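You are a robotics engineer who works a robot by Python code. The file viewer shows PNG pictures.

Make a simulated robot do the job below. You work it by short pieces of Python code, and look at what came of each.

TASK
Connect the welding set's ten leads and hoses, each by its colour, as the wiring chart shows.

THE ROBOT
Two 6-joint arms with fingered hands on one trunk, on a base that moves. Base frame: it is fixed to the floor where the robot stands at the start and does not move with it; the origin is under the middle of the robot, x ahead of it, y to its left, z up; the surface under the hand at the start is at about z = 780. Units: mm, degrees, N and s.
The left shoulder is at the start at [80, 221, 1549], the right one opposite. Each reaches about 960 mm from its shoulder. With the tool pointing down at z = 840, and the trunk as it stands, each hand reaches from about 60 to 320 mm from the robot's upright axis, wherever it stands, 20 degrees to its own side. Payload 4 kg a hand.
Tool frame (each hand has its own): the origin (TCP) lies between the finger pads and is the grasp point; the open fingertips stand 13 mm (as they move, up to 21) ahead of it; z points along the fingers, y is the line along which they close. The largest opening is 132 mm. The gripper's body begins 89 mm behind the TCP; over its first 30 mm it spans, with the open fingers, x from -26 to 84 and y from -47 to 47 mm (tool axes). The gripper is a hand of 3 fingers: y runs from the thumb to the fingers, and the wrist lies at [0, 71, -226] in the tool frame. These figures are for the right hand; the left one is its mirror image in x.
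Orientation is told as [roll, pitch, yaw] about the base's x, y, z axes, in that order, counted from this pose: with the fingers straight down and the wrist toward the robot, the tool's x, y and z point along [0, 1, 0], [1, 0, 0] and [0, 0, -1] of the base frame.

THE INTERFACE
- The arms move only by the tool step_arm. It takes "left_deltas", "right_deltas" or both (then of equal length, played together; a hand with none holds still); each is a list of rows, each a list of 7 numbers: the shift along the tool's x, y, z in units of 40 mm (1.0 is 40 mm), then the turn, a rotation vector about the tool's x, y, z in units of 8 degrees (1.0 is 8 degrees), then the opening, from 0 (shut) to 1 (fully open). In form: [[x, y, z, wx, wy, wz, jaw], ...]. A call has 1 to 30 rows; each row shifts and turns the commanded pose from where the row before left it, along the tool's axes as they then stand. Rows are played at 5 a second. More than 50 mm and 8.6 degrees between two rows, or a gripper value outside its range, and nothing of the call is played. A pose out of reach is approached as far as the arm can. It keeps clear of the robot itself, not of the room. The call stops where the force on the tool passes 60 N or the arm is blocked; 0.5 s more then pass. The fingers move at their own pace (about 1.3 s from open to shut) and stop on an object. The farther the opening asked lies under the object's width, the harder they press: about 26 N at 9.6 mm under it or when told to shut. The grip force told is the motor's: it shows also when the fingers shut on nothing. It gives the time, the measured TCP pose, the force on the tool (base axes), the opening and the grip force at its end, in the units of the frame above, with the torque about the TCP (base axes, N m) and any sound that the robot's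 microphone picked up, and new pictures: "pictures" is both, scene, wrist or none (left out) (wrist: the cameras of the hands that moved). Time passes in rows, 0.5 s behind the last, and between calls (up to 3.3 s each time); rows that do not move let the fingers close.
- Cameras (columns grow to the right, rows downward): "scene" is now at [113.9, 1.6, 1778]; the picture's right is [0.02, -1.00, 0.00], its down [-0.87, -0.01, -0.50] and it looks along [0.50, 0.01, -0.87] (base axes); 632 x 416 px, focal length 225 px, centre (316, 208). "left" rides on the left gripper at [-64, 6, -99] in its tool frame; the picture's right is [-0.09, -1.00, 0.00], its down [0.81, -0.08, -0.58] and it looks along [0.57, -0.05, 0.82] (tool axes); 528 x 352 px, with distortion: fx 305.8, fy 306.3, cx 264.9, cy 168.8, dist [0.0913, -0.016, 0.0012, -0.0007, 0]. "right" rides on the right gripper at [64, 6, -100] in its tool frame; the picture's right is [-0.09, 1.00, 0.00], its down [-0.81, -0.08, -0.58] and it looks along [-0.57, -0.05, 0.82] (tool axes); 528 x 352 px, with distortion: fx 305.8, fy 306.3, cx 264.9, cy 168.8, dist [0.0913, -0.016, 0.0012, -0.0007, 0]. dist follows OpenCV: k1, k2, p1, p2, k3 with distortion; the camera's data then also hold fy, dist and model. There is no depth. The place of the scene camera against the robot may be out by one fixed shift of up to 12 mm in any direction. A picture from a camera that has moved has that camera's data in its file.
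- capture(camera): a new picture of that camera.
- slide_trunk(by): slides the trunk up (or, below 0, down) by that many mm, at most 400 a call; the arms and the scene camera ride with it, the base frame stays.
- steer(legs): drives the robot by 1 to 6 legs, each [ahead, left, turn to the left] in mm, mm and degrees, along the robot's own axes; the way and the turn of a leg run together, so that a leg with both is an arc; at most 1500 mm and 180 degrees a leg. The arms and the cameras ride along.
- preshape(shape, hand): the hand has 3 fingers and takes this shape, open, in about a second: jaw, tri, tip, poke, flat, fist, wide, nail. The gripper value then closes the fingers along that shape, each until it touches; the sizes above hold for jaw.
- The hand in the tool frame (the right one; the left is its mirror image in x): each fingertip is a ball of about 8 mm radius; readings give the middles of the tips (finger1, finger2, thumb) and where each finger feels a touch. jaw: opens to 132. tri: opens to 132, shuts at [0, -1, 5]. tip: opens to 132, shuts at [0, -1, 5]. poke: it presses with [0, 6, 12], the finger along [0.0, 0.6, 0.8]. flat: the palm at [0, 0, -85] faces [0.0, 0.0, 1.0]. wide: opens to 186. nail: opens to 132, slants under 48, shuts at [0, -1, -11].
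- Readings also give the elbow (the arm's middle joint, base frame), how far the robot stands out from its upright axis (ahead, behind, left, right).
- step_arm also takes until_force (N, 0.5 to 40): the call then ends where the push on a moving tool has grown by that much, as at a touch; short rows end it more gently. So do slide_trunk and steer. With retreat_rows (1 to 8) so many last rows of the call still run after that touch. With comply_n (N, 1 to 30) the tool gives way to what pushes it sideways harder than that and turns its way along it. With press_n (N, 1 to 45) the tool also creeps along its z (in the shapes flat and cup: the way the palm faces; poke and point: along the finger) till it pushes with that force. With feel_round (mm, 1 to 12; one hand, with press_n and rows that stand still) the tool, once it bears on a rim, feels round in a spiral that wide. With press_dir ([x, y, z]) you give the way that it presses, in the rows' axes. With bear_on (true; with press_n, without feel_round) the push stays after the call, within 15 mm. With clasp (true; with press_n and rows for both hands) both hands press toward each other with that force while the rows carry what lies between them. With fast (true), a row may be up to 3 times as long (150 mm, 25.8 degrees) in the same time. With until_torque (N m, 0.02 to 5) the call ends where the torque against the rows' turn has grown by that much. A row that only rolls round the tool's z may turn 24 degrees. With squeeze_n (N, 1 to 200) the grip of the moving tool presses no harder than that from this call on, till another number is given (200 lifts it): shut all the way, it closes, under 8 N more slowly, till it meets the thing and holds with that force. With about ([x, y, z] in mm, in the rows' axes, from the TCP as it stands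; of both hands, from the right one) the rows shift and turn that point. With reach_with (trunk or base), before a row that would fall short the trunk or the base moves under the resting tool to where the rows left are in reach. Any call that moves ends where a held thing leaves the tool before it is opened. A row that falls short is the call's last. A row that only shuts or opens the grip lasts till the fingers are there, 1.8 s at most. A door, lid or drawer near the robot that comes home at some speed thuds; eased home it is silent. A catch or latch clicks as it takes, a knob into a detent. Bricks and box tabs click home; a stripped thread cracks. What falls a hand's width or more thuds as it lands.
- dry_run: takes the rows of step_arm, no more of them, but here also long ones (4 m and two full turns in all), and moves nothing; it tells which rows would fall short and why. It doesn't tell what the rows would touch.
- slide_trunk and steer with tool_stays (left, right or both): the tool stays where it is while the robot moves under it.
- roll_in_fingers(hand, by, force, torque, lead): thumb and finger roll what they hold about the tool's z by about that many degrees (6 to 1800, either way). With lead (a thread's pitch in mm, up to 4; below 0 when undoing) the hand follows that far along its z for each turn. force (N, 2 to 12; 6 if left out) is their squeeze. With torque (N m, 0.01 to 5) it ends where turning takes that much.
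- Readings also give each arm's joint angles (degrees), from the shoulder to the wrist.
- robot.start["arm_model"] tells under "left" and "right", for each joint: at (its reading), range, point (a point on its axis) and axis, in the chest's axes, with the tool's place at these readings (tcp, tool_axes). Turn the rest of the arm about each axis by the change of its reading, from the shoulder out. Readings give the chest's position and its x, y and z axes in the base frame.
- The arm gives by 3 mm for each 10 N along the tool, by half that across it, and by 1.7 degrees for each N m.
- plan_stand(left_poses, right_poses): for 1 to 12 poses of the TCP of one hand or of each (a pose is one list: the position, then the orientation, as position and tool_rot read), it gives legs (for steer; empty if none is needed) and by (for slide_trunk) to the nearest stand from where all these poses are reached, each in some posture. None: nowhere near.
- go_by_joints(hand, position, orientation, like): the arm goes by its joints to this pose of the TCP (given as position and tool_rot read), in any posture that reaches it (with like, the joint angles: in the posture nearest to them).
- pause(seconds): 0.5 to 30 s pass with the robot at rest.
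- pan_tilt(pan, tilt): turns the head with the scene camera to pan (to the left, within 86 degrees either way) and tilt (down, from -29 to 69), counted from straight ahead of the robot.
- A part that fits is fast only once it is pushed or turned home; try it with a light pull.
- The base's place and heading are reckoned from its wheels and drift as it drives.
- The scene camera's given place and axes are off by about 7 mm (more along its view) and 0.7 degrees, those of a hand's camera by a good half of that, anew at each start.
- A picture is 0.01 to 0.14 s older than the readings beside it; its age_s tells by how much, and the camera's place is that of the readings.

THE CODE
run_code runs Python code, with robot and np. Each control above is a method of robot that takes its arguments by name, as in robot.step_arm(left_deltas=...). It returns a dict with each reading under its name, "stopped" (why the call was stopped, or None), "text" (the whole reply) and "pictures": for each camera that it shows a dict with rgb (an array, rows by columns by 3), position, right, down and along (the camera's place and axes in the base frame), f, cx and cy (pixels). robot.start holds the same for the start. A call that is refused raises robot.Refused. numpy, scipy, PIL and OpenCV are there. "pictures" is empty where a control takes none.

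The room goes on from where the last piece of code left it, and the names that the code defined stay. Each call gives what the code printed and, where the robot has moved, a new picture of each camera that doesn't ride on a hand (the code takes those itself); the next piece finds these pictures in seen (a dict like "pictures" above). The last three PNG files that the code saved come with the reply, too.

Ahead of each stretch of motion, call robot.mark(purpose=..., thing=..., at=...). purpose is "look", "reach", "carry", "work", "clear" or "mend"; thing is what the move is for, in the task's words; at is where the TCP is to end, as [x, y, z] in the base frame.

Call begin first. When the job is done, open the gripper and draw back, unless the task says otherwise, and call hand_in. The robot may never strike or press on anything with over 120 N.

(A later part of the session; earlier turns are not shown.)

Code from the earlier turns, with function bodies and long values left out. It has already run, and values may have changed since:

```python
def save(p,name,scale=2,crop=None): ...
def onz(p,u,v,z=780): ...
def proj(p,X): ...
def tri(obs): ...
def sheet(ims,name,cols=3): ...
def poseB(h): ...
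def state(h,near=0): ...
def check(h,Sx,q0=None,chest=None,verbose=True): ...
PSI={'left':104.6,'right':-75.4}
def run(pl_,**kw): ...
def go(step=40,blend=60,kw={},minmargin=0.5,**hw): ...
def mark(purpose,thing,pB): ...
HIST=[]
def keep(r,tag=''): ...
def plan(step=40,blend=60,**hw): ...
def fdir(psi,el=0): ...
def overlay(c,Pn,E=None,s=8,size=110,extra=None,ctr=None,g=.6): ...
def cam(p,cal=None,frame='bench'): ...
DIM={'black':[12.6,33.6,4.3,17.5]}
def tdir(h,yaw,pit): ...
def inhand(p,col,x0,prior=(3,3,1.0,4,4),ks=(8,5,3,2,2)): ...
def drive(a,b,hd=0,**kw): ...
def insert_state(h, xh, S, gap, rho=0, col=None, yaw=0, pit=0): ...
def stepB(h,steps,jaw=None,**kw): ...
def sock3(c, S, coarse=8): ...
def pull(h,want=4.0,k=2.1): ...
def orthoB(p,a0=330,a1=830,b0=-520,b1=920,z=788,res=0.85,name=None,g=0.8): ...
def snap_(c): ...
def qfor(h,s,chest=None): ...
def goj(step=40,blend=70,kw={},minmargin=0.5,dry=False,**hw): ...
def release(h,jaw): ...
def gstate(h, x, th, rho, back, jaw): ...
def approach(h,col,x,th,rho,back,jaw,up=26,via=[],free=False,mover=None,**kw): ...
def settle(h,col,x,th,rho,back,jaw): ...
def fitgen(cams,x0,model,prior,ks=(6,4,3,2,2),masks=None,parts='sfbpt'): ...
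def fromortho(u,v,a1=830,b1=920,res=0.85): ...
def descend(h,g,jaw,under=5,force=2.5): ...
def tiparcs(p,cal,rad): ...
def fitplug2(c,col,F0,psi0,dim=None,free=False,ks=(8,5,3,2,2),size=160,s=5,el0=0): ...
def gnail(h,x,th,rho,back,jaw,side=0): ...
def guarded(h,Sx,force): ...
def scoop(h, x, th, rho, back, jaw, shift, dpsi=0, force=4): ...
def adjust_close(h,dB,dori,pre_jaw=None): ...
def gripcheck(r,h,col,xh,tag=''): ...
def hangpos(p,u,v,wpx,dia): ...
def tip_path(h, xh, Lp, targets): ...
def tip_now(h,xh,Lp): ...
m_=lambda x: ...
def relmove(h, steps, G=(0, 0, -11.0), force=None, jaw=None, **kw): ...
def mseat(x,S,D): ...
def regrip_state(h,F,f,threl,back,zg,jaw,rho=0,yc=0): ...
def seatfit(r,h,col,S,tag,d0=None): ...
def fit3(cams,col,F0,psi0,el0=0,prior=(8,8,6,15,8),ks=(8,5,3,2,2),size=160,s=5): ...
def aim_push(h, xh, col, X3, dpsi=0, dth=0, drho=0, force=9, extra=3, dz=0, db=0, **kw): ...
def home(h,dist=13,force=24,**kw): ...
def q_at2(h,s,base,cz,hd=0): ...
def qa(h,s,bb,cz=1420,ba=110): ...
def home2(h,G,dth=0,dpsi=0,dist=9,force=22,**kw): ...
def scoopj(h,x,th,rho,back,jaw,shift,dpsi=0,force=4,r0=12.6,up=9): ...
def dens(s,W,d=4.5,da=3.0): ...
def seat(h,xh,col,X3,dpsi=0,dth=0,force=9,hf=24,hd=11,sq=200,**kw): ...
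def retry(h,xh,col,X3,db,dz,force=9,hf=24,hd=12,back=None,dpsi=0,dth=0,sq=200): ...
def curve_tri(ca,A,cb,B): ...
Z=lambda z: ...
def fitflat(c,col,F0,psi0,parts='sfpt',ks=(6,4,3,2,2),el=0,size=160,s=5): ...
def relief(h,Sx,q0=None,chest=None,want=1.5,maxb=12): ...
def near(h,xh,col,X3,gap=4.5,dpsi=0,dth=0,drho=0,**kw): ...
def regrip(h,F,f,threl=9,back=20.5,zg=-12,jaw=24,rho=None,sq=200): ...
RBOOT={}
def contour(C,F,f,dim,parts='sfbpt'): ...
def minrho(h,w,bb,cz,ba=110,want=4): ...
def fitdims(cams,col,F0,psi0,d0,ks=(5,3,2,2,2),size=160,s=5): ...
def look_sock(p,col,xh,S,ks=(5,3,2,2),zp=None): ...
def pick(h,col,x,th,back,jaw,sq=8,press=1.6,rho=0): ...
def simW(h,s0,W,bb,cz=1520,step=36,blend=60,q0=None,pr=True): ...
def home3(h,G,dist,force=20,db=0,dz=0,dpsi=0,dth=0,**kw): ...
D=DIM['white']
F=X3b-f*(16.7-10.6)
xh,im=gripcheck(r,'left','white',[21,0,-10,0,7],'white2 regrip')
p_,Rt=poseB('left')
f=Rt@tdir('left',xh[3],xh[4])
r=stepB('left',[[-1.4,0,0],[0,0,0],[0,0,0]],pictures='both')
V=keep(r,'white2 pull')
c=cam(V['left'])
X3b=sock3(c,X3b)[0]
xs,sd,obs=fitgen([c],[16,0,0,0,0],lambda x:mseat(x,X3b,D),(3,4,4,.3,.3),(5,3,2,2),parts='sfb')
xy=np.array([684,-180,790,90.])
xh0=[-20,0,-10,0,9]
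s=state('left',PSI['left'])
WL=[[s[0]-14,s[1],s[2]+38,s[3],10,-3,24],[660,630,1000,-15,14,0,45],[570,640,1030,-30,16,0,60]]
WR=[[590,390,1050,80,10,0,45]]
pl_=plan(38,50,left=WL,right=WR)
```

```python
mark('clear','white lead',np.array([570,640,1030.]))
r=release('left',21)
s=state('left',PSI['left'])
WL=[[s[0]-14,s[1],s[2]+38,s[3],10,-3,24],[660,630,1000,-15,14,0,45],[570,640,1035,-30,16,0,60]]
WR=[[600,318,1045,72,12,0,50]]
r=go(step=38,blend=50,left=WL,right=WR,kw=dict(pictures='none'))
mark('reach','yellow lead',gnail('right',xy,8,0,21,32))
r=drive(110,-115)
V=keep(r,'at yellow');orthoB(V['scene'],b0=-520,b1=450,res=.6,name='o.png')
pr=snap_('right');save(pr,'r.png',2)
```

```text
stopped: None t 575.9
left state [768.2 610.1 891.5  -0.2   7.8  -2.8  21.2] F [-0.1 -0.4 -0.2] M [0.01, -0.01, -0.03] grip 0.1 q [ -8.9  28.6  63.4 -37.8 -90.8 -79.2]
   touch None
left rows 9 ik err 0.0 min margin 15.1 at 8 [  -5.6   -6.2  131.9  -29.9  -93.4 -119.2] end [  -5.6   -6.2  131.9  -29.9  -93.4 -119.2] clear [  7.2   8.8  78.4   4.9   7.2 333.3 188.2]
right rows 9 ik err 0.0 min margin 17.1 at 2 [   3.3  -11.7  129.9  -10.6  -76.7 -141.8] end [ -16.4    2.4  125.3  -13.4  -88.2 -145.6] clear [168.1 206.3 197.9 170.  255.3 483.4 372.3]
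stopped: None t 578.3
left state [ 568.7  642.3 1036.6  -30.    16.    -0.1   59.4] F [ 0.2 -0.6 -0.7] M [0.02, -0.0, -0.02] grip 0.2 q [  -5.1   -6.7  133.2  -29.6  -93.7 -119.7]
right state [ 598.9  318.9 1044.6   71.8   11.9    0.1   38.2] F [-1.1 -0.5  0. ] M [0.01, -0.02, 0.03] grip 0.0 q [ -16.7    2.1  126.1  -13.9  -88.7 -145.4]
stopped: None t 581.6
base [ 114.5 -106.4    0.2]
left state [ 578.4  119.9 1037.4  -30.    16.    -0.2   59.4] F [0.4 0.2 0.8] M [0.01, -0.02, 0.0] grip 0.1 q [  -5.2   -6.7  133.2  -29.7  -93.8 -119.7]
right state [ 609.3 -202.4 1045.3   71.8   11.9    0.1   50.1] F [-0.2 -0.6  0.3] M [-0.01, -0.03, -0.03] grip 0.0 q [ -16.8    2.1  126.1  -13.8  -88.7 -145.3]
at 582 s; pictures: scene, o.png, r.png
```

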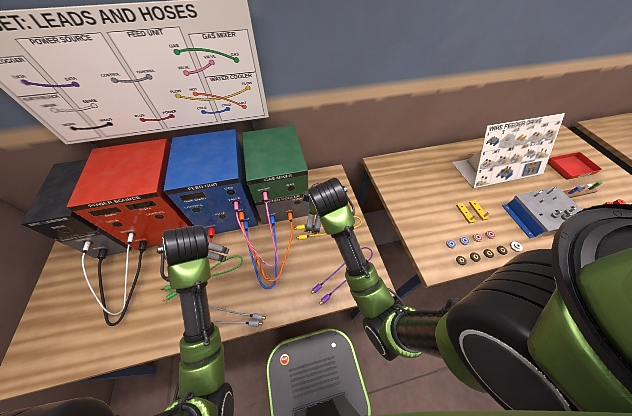

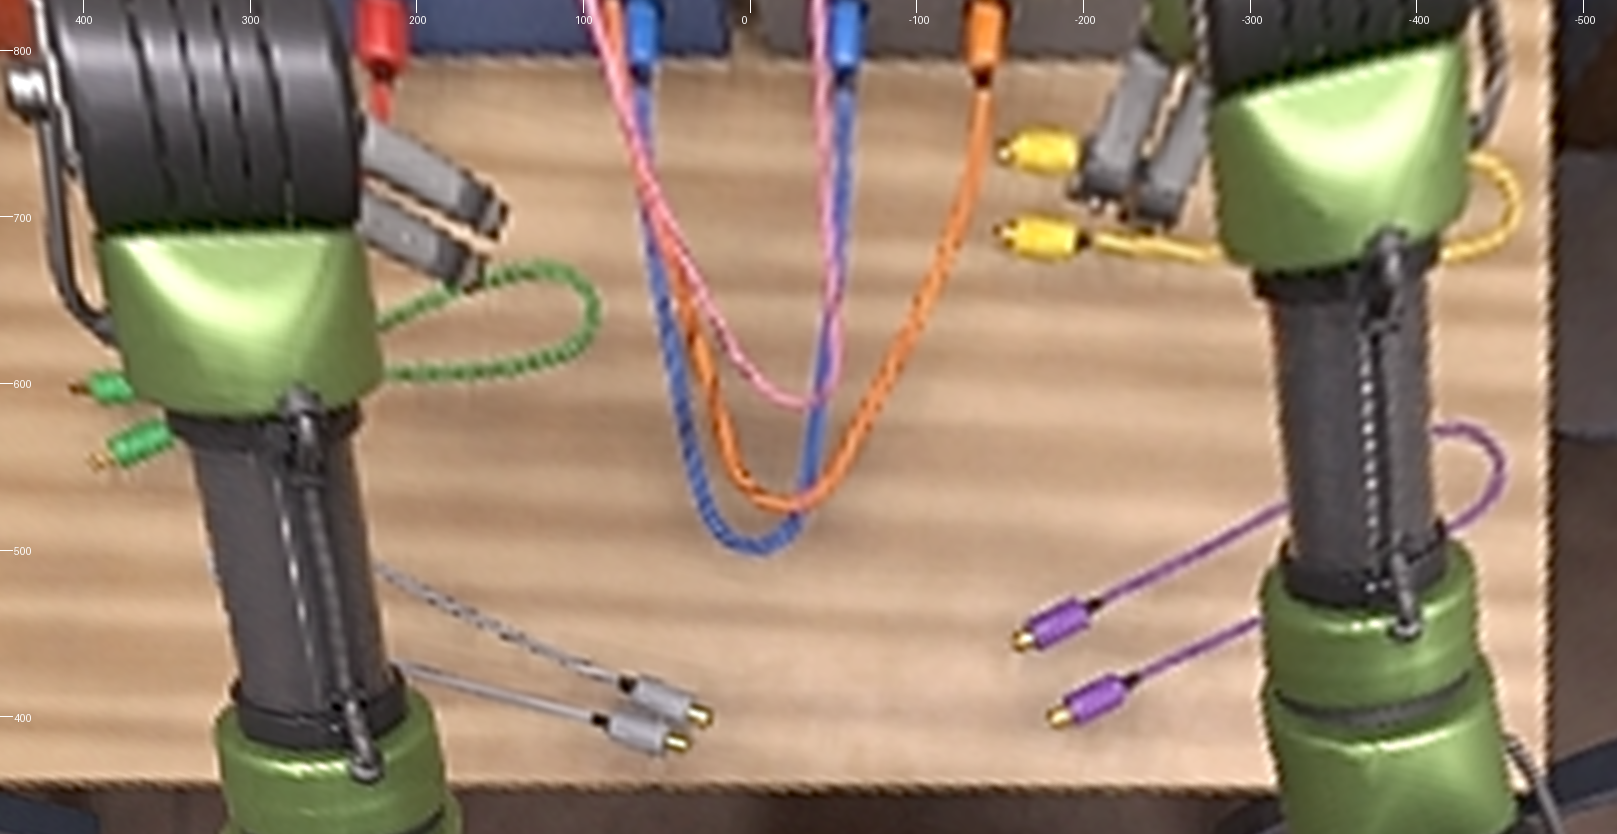

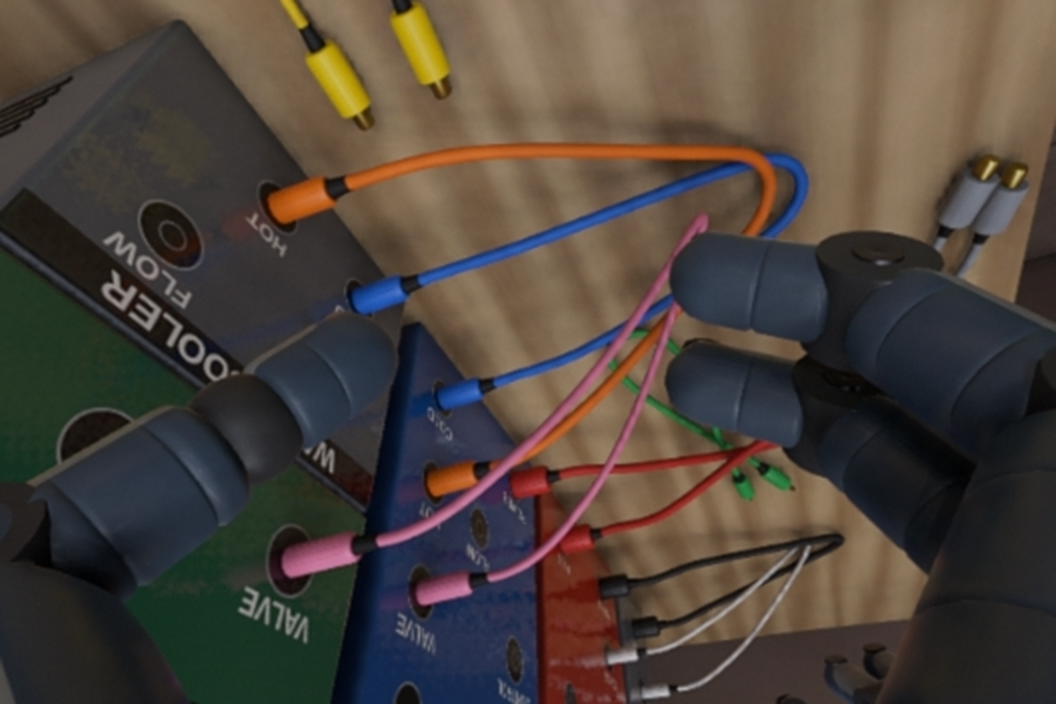

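```python
c0=cam(pr);F0=onz(c0,217,37,790);B0=onz(c0,204,8,790);ps0=np.degrees(np.arctan2(*(F0-B0)[[1,0]]));print(F0,B0,ps0,'far',onz(c0,179,53,790),onz(c0,160,25,790))
xd,ims=fitdims([c0],'yellow',F0[:2],ps0,[10,5,5],size=80,s=10);print(xd)
# pink's U from two views
print('pink U',tri([(c0,351,108),(cam(V['scene']),*proj(cam(V['scene']),[[587,-35,788]])[0])]))
xg=np.r_[xd[:2],790,xd[2]]
g1=gnail('right',xg,9,0,20,40);g1[2]+=42;g1[:3]-=6*fdir(xg[3]);print(g1,qa('right',g1,-106.4,1458,114.5))
r=go(step=38,blend=50,right=[[668,-196,900,85,10,0,42],g1],kw=dict(pictures='wrist'))
V=keep(r,'pre yellow');c=cam(V['right']);save(V['right'],'r.png',2)
xd,ims2=fitdims([c],'yellow',xd[:2],xd[2],xd[3:6],ks=(10,6,4,3,2,2));print(xd);sheet(ims+ims2,'z.png',2)
```

```text
[ 678.  -162.4  790. ] [ 675.3 -192.9  790. ] 85.02502832837524 far [ 726.9 -163.7  790. ] [ 727.  -196.7  790. ]
[ 678.4 -162.4   85.9    9.     5.     4.7]
pink U [565.4 -41.3 835.7]
[ 676.7 -186.7  821.4   85.9    9.     0.    40. ] ([-15, 7, 81, -8, -48, -155], 17)
right rows 9 ik err 0.0 min margin 16.0 at 5 [ -14.     4.7   95.2   -5.8  -59.4 -156. ] end [ -14.9    6.9   81.5   -7.3  -48.2 -154.8] clear [ 79.7 105.1 102.6  93.3 131.4 449.9 306.8]
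stopped: None t 583.9
right state [ 676.3 -188.7  821.8   85.7    9.3   -0.1   39.3] F [-0.1 -0.2  0.1] M [-0.01, -0.0, -0.01] grip 0.0 q [ -14.8    6.1   82.7   -7.3  -48.3 -154.6]
[ 677.7 -162.6   86.1    9.5    5.2    4.4]
at 584 s; pictures: scene, r.png, z.png
```

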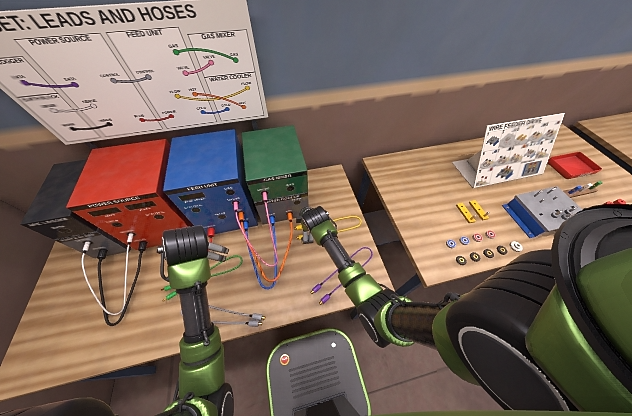

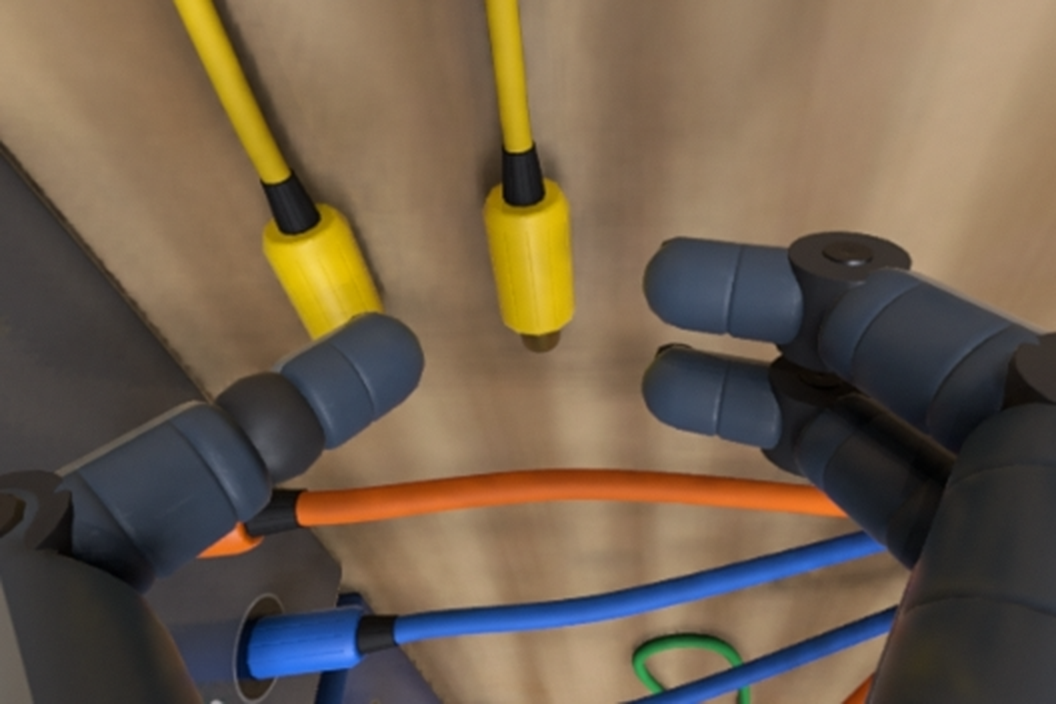

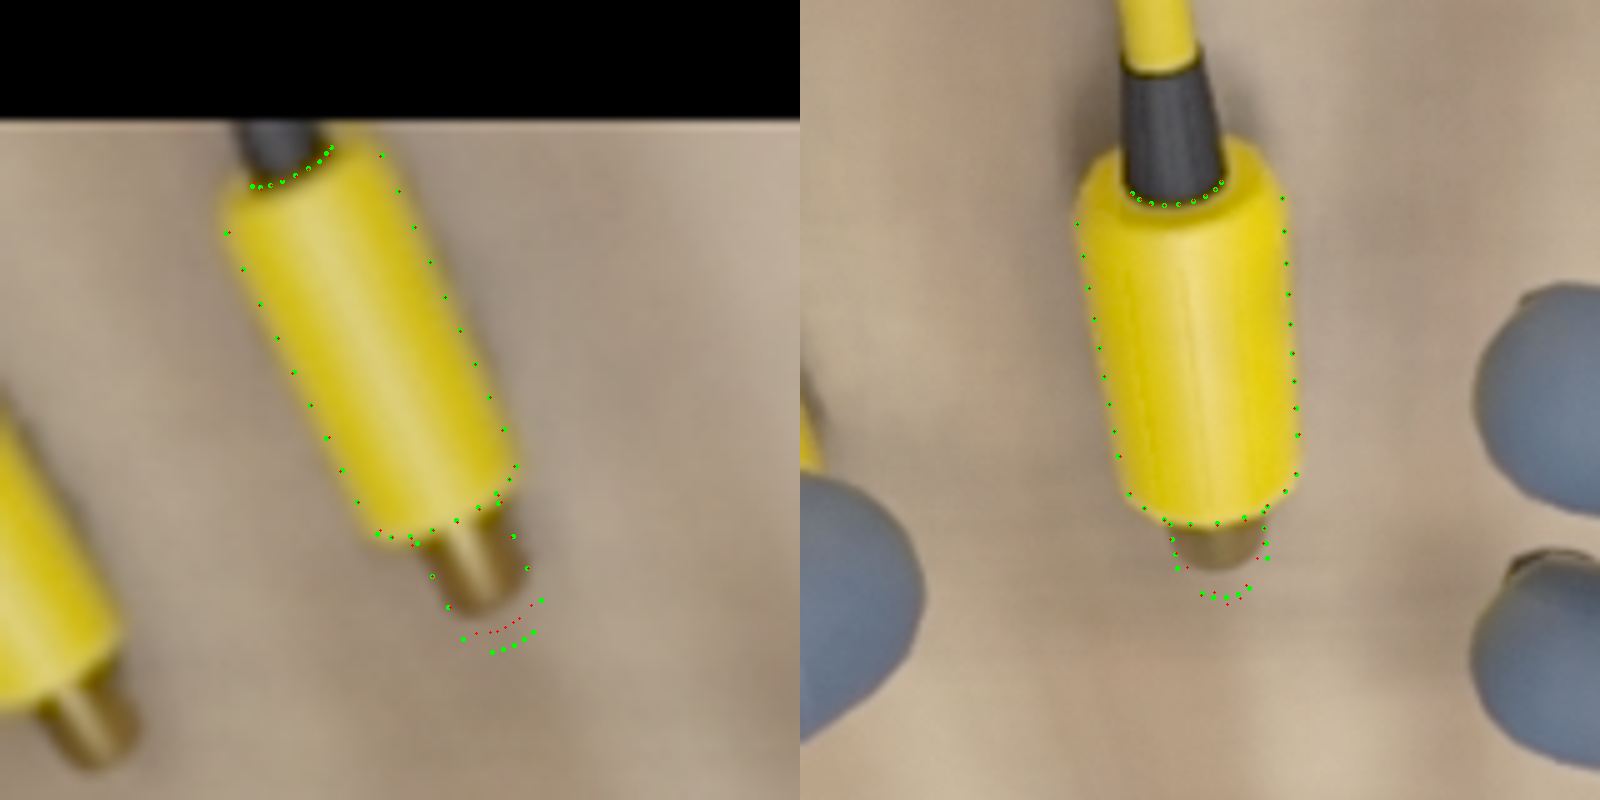

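```python
def m_(x): return np.r_[x[:2],779.8+x[3]],fdir(x[2]),[x[3],34.6,x[4],x[6],x[5]]
for cs_ in ([c],[c0]):
    xx,sd,obs=fitgen(cs_,[*xd,13.5],m_,[10,10,15,1,.5,.7,3],(3,3,2,2));print(xx,sd)
xx,sd,obs=fitgen([c],[*xd,13.5],m_,[10,10,15,1,.5,.7,3],(3,3,2,2))
overlay(c,contour(c['position'],*m_(xx))[0],obs[0][0],s=7,size=120).save('z.png')
```

```text
[ 677.7 -162.6   86.     9.5    5.3    4.4   12.3] [0.1 0.2 0.2 0.1 0.1 0.2 0.3]
[ 678.3 -162.2   86.2    8.9    5.     4.2   12.3] [0.2 0.2 0.5 0.1 0.2 0.5 0.4]
at 584 s; pictures: z.png
```

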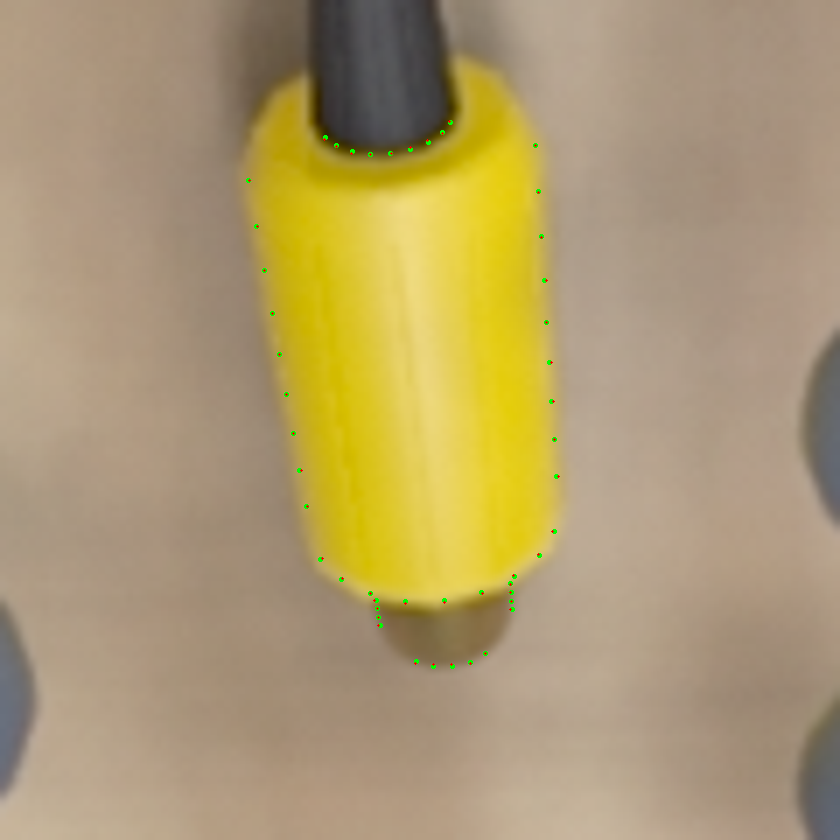

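```python
DIM['yellow']=[9.7,34.6,5.25,12.3];RBOOT[9.7]=4.4
x,im=fitplug2(c,'yellow',xx[:2],xx[2],ks=(3,2,2));print(x)
xs=x.copy();xs[4]=0
mark('reach','yellow lead',gnail('right',xs,9,0,20,29))
xh=pick('right','yellow',xs,9,20.0,29,sq=11,press=1.4);print(xh)
```

```text
[ 677.7 -162.8  789.5   86.1   -0. ]
right rows 15 ik err 0.0 min margin 17.5 at 0 [ -14.9    6.8   80.8   -7.4  -47.3 -154.5] end [ -15.8    8.9   70.9   -9.3  -39.8 -152. ] clear [ 79.8 105.2 101.6  93.5 131.5 437.9 300.7]
stopped: stopped in row 14 (right hand): the force on the tool changed by as much as was asked; the commanded pose now lies on the row's line, as far along as the tool got t 587.3
   stopped in row 14 (right hand): the force on the tool changed by as much as was asked; the commanded pose now lies on the row's line, as far along as the tool got
right state [ 678.2 -180.6  779.5   86.2    8.7    0.1   29.3] F [ 0.3 -0.7  0.7] M [0.03, -0.01, 0.05] grip 0.1 q [ -15.9    7.9   73.5   -9.4  -41.3 -152.3]
   touch [[16.2, 18.3, -2.8], None, None]
[ 678.5 -162.9  789.5   86.2    0. ]
   along -31.4 side 21.6 up -0.5
   along -7.9 side 22.7 up 2.3
   along -18.8 side -25.2 up 2.7
tip heights [789.1 791.9 792.2]
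stopped: None t 588.5
right state [ 675.2 -183.1  777.7   86.2    8.7    0.1   19.3] F [ 0.2 -0.   0.6] M [-0.01, 0.02, 0.02] grip 9.5 q [ -15.8    7.7   73.5   -9.3  -41.1 -152.4]
   touch [[11.6, 9.2, -12.0], [-12.8, 10.6, -11.7], [0.3, -8.6, -13.0]] tips [[11.5, 16.6, -12.2], [-11.7, 16.8, -11.9], [0.0, -16.7, -14.5]] front 747.4
   inhand [-21.9   1.4  -7.2   1.2   7.9] axis beyond tips [0.4, 3.3, 4.1] tips [[11.5, 16.6, -12.2], [-11.7, 16.8, -11.9], [0.0, -16.7, -14.5]] touch [[11.6, 9.2, -12.0], [-12.8, 10.6, -11.7], [0.3, -8.6, -13.0]]
[-21.9   1.4  -7.2   1.2   7.9]
at 589 s; pictures: scene, z2.png
```

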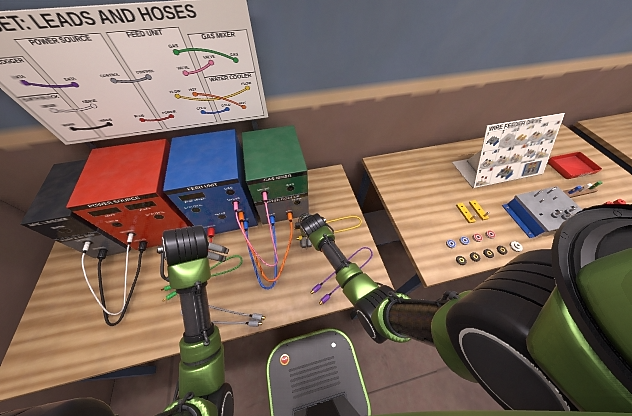

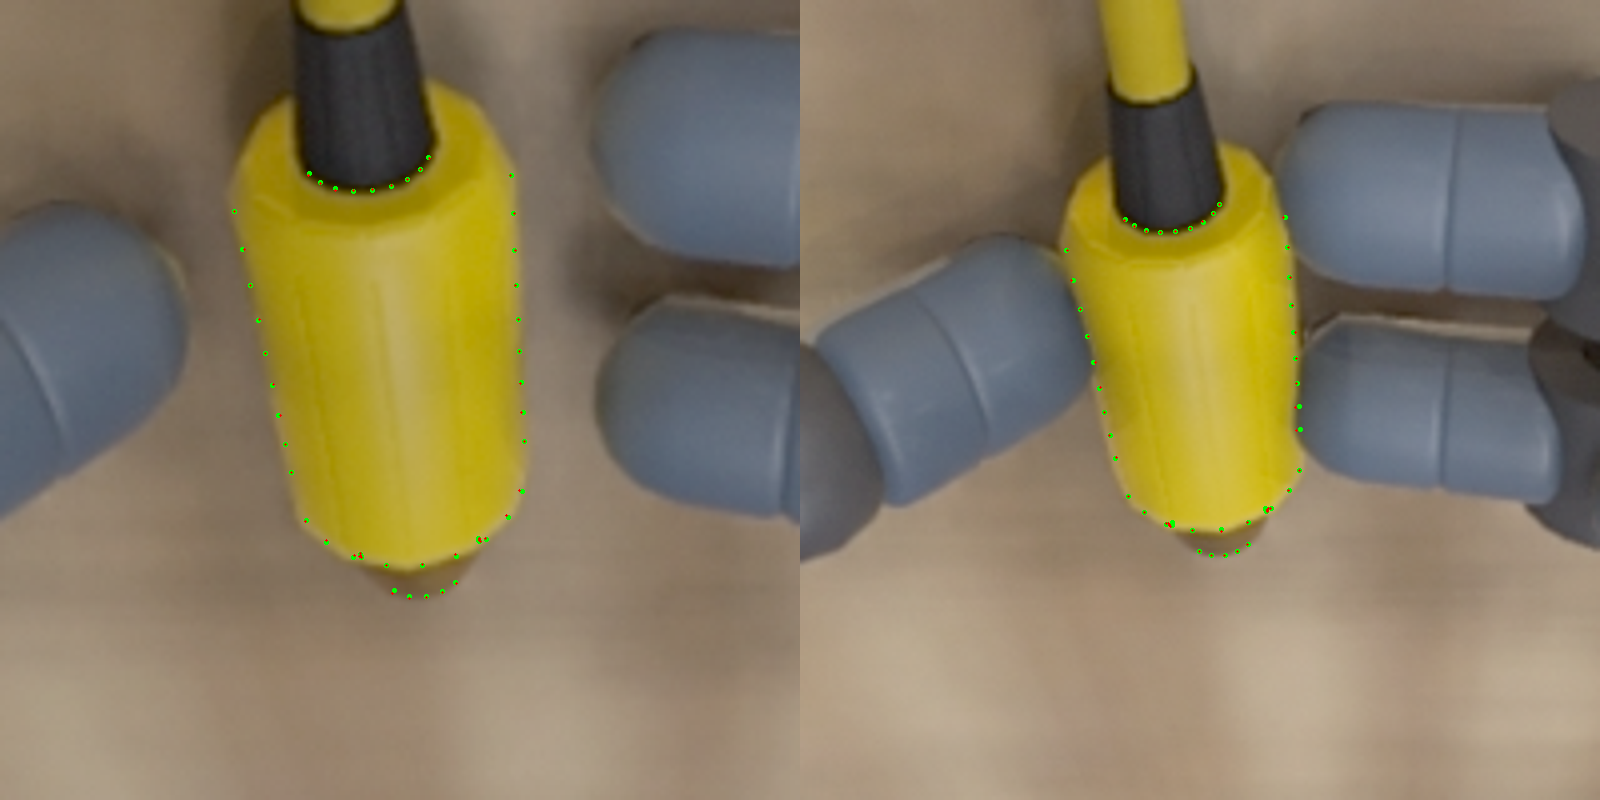

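```python
DIM['yellow']=[9.5,34.4,5.25,12.3];RBOOT[9.5]=4.4
xh,sd,im=inhand(HIST[-1],'yellow',xh,prior=(5,5,5,5,8));print(xh)
W=[[675,-189,815,84,12,0,0],[668,-222,900,66,28,0,0],[670,-255,1040,36,50,0,0],[688,-275,1210,10,72,0,0],[697,-280,1390,0,86,0,0]]
pl_=plan(36,60,right=W);Q,e,mg=check('right',pl_['right'][0]);print(Q[:,1].min(),Q[:,2].max())
t=robot.dry_run(right_deltas=pl_['right'][1][:30])['text'];print(t[:200])
if t.startswith('every row') and mg>1:
    mark('carry','yellow lead',insert_state('right',xh,[785,130,905],0,8))
    r=run(pl_,pictures='both',squeeze_n=11)
    xh2,im=gripcheck(r,'right','yellow',xh,'yellow up');sheet([im],'z.png',1)
    ps=snap_('scene');save(ps,'s.png',2);pl=snap_('left');save(pl,'l.png',2)
```

```text
[-20.3   1.4  -8.9   1.1   8.7]
right rows 23 ik err 0.0 min margin 5.0 at 21 [-22.7  13.5 142.  -63.1 -82.3 -71.3] end [-22.9  14.7 142.  -63.8 -82.6 -71.8] clear [ 81.2 106.6 104.1  94.9 132.9 406.1 304.5]
-10.970776203750606 142.009373003629
every row is in reach
right fingertips at the last pose, as now bent (base frame): [[595.0, -426.0, 1379.0], [596.0, -427.0, 1403.0], [585.0, -458.0, 1391.0]]
stopped: None t 593.6
right state [ 696.5 -281.2 1390.6    0.1   86.     0.    17.5] F [-0.2  0.5 -0.9] M [-0.02, 0.01, 0.04] grip 11.3 q [-23.3  14.6 143.  -64.  -83.  -72.4]
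   inhand [-18.5   0.9  -9.7   1.1   9.6] axis beyond tips [-2.1, -0.1, -0.1] tips [[12.0, 15.1, -12.6], [-12.0, 16.1, -10.7], [-0.1, -15.1, -12.8]] touch [[11.4, 10.2, -10.8], [-12.3, 9.6, -10.1], [0.6, -11.1, -10.8]]
at 595 s; pictures: scene, z.png, s.png, l.png
```

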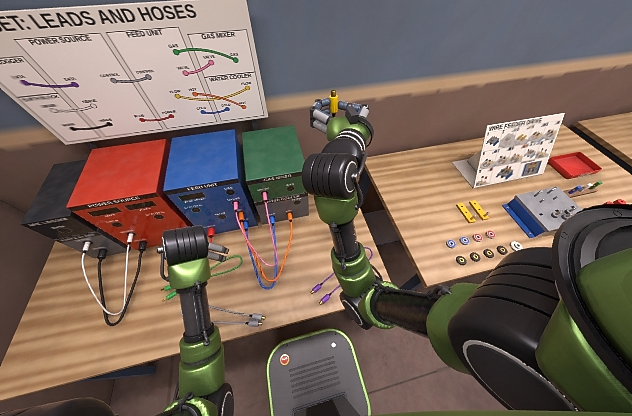

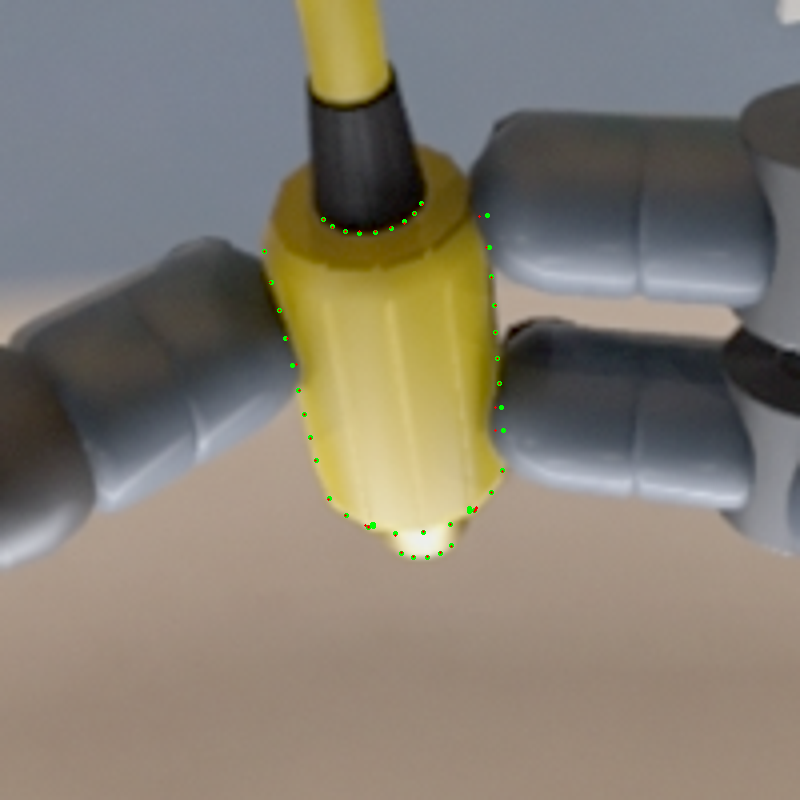

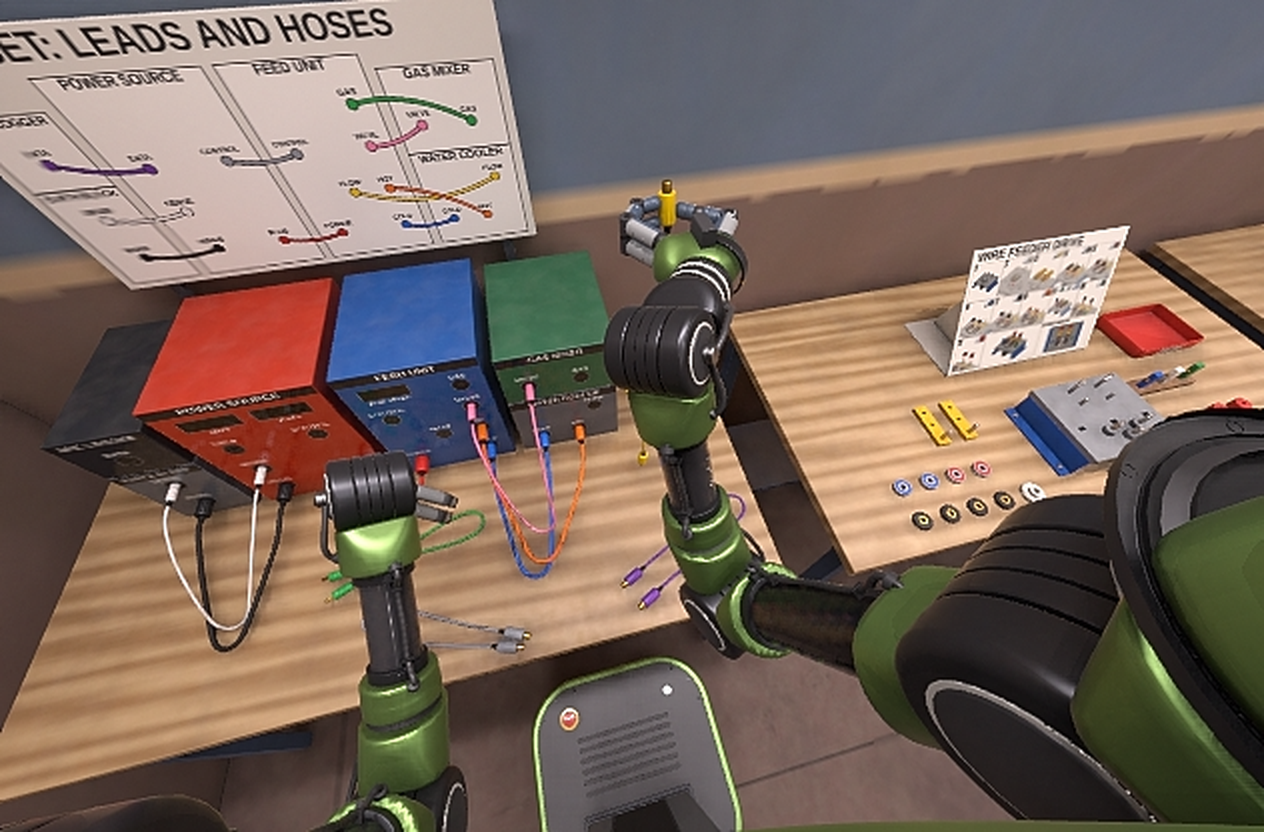

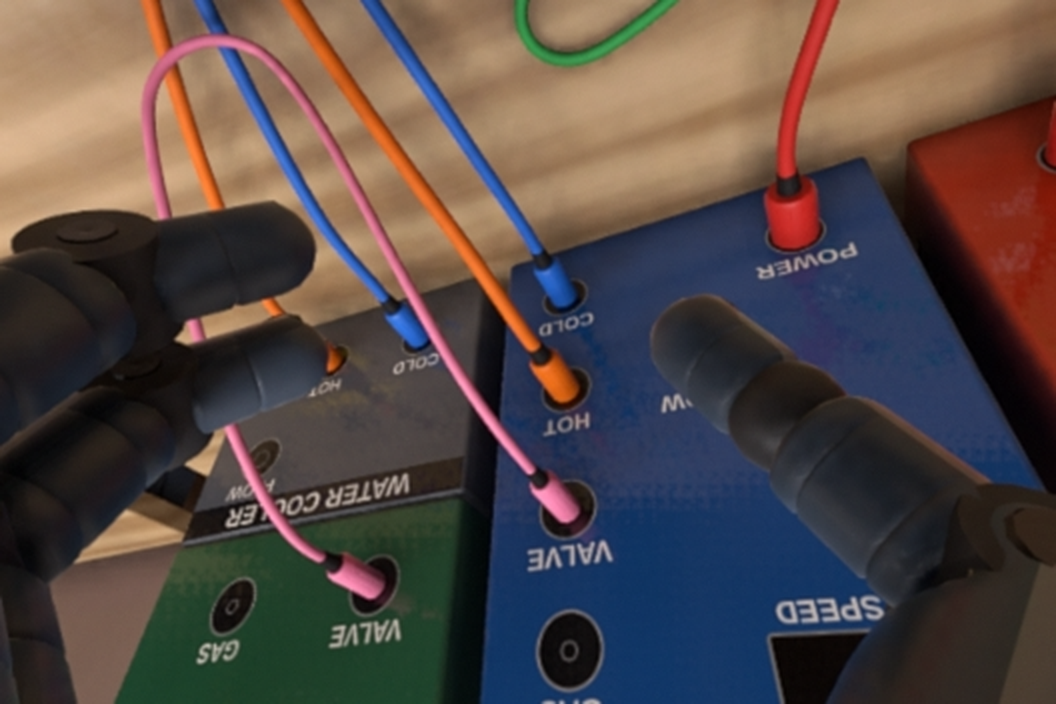

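```python
cs=cam(ps)
for z in (820,850): print(onz(cs,321.3,228.3,z))
print('pink U',tri([(cam(pl),107,20),(cs,271,265)]))
xh=xh2.copy()
W=[[688,-279,1335,2,83,0,0],[648,-262,1265,8,73,0,0],[590,-215,1160,14,55,0,0],[535,-128,1045,20,38,0,0]]
pl_=plan(34,60,right=W);Q,e,mg=check('right',pl_['right'][0]);print(Q[:,1].min(),Q[:,2].max())
t=robot.dry_run(right_deltas=pl_['right'][1][:30])['text'];print(t[:200])
```

```text
[ 690.8 -265.2  820. ]
[ 675.  -260.4  850. ]
pink U [567.4 -29.1 837.1]
relief right (-5, 0) 0.3
right rows 15 ik err 0.0 min margin 1.8 at 5 [-27.8  -5.7 145.2 -60.1 -82.  -71.9] end [ -49.5  -10.   130.2  -54.2 -102.9  -67.8] clear [290.6 330.1 267.8 187.9 372.1 414.5 386.8]
-11.439949765338104 145.15772755263495
every row is in reach
right fingertips at the last pose, as now bent (base frame): [[469.0, -243.0, 1046.0], [487.0, -241.0, 1060.0], [480.0, -274.0, 1055.0]]
at 598 s; pictures: scene
```

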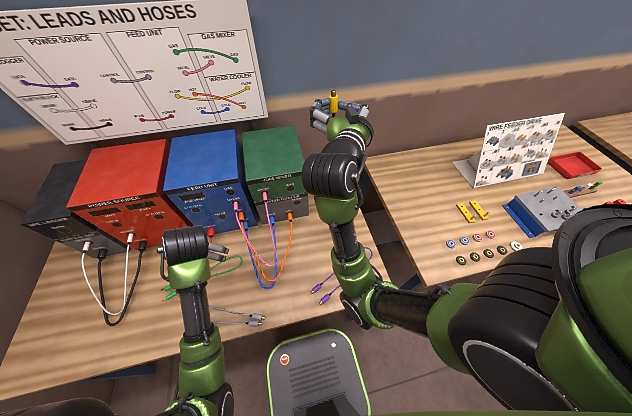

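```python
r=run(pl_,pictures='both')
xh2,im=gripcheck(r,'right','yellow',xh,'yellow down');sheet([im],'z.png',1)
orthoB(HIST[-1] if 'hand' not in HIST[-1] else r['pictures']['scene'],b0=-520,b1=450,res=.6,name='o.png');save(r['pictures']['scene'],'s.png',2)
```

```text
stopped: None t 604.9
right state [ 535.5 -126.3 1043.6   19.9   38.1   -0.2   17.2] F [-0.3 -0.4  0. ] M [0.03, -0.01, -0.01] grip 11.1 q [ -50.4  -10.2  130.4  -54.9 -103.5  -67.3]
   inhand [-18.3   0.9 -10.1   1.    8.5] axis beyond tips [-3.4, -0.3, -0.1] tips [[12.2, 15.7, -11.2], [-12.0, 16.1, -10.7], [-0.1, -15.1, -12.8]] touch [[11.2, 10.1, -11.0], [-12.5, 10.0, -10.0], [-0.3, -10.3, -10.4]]
at 605 s; pictures: scene, z.png, o.png, s.png
```

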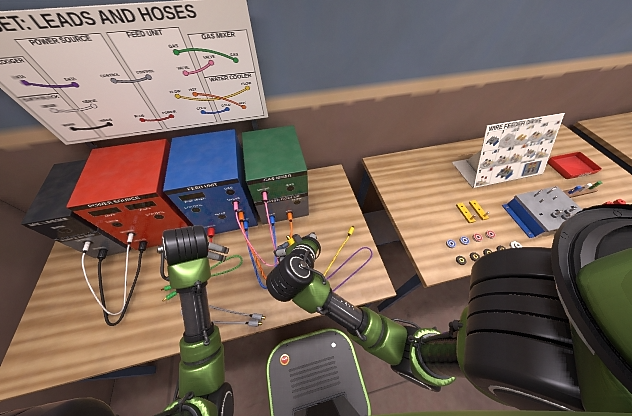

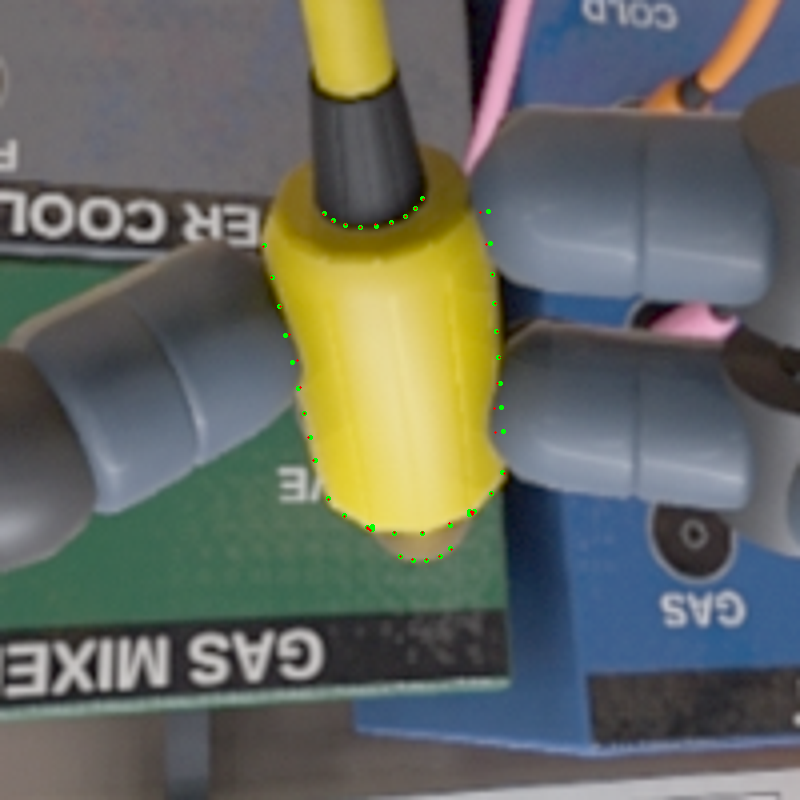

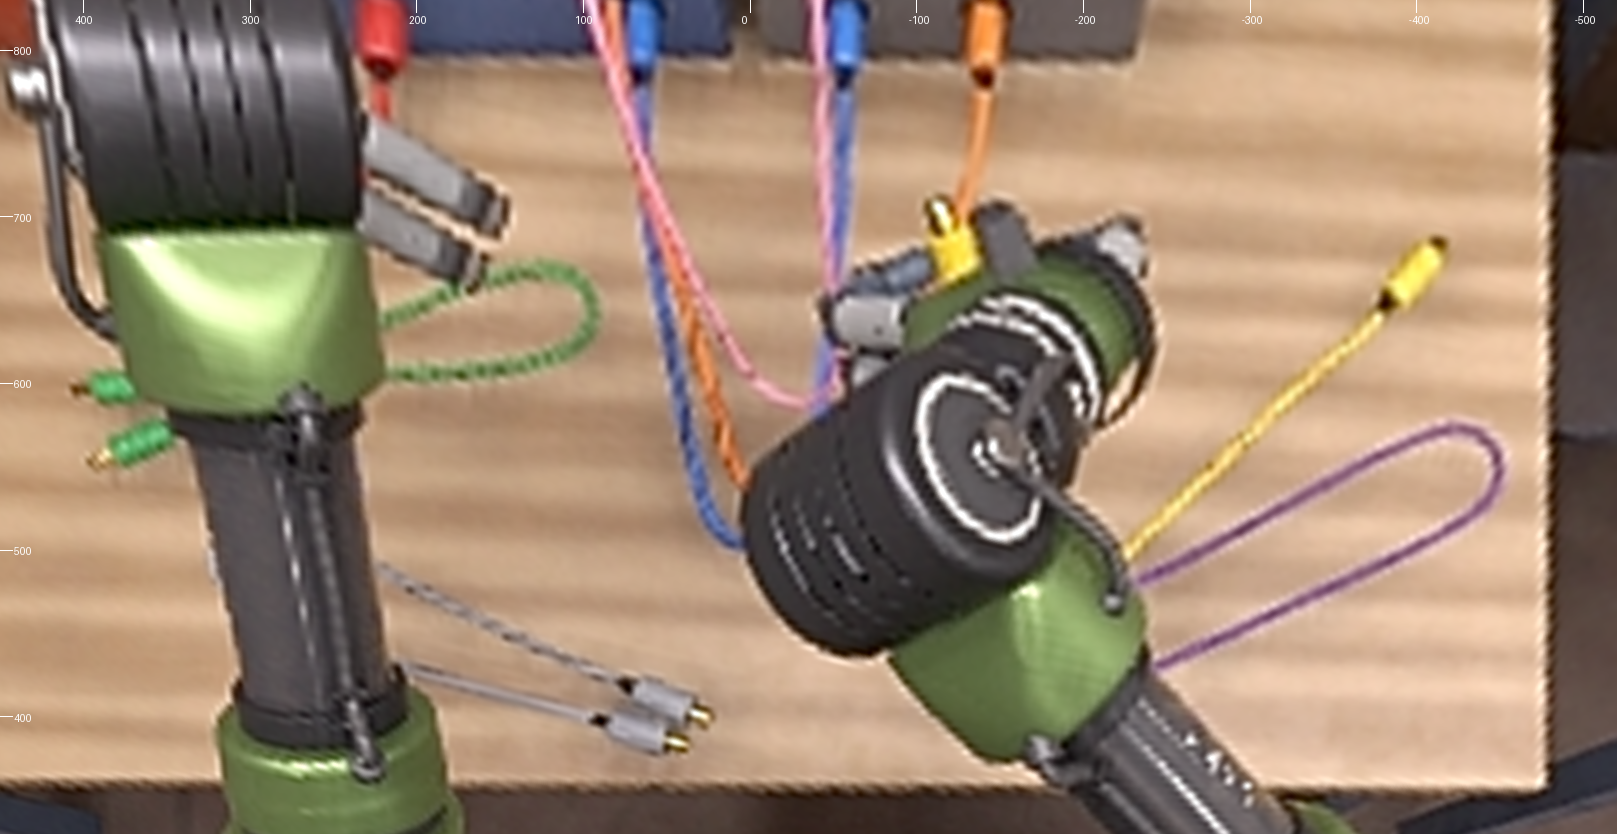

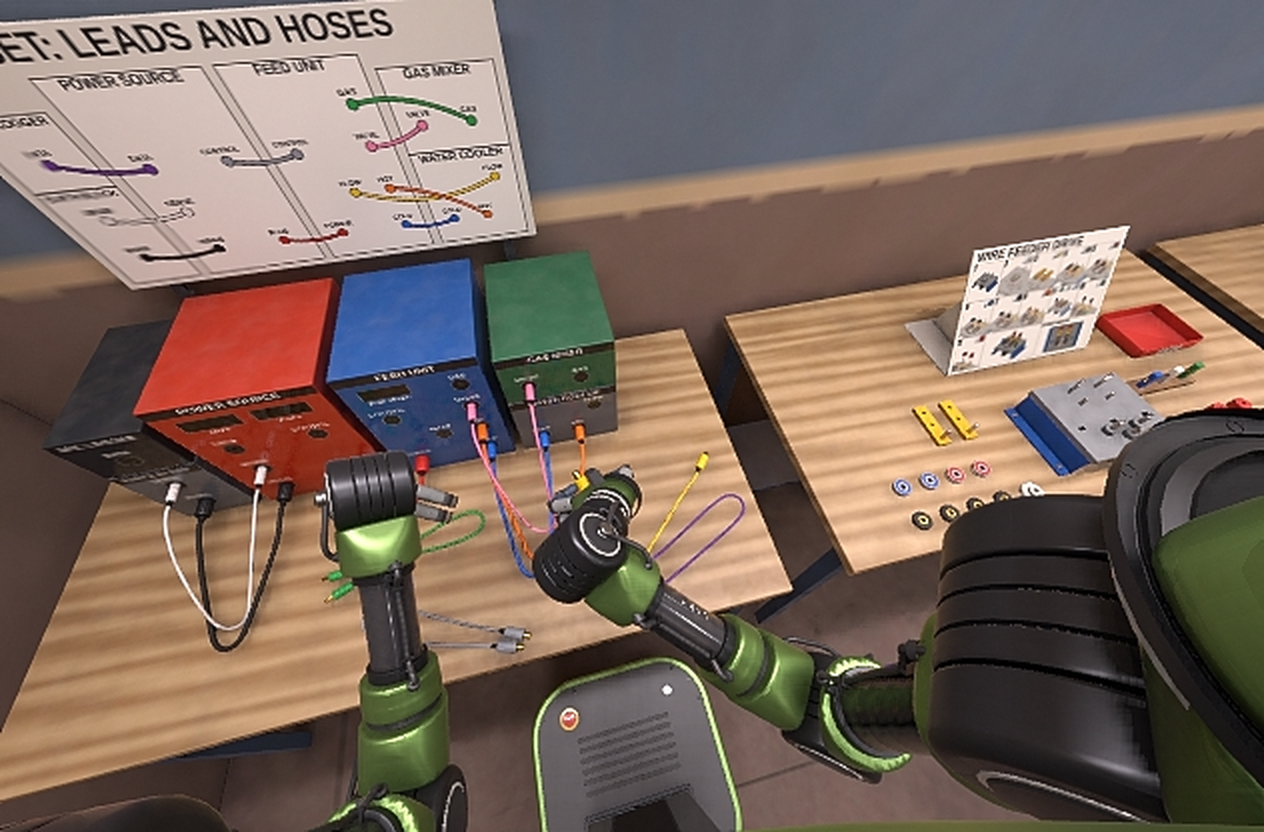

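```python
xh=xh2.copy()
pl0=pl;cL=cam(pl0)
# where the neighbouring sockets appear now
for nm,S_ in (('fGAS',[783,60,1050]),('gGAS',[783,-155,1005])):
    print(nm,sock3(cL,np.array(S_,float),coarse=14)[:3])
r=drive(112,106)
V=keep(r,'yellow drv');orthoB(V['scene'],b0=-520,b1=450,res=.6,name='o.png')
pr=snap_('right');save(pr,'r.png',2)
```

```text
fGAS (array([ 785.4,   50. , 1044.5]), np.float64(1.0), array([ 783. ,   51. , 1045.1]))
gGAS (array([ 782.3, -163.4, 1005.1]), np.float64(1.0), array([ 783. , -164.2, 1004.8]))
stopped: None t 607.6
base [113.9 109.1  -0.4]
left state [ 578.9  331.3 1037.2  -30.2   16.    -0.1   59.4] F [ 0.5 -1.   0.4] M [0.0, 0.02, 0.02] grip 0.1 q [  -5.1   -6.6  133.1  -29.6  -93.8 -119.7]
right state [ 533.8   87.3 1044.5   19.5   38.    -0.1   17.2] F [-0.3  0.2 -0.6] M [0.04, -0.03, 0.03] grip 11.3 q [ -50.3  -10.1  130.4  -54.8 -103.5  -67.4]
at 608 s; pictures: scene, o.png, r.png
```

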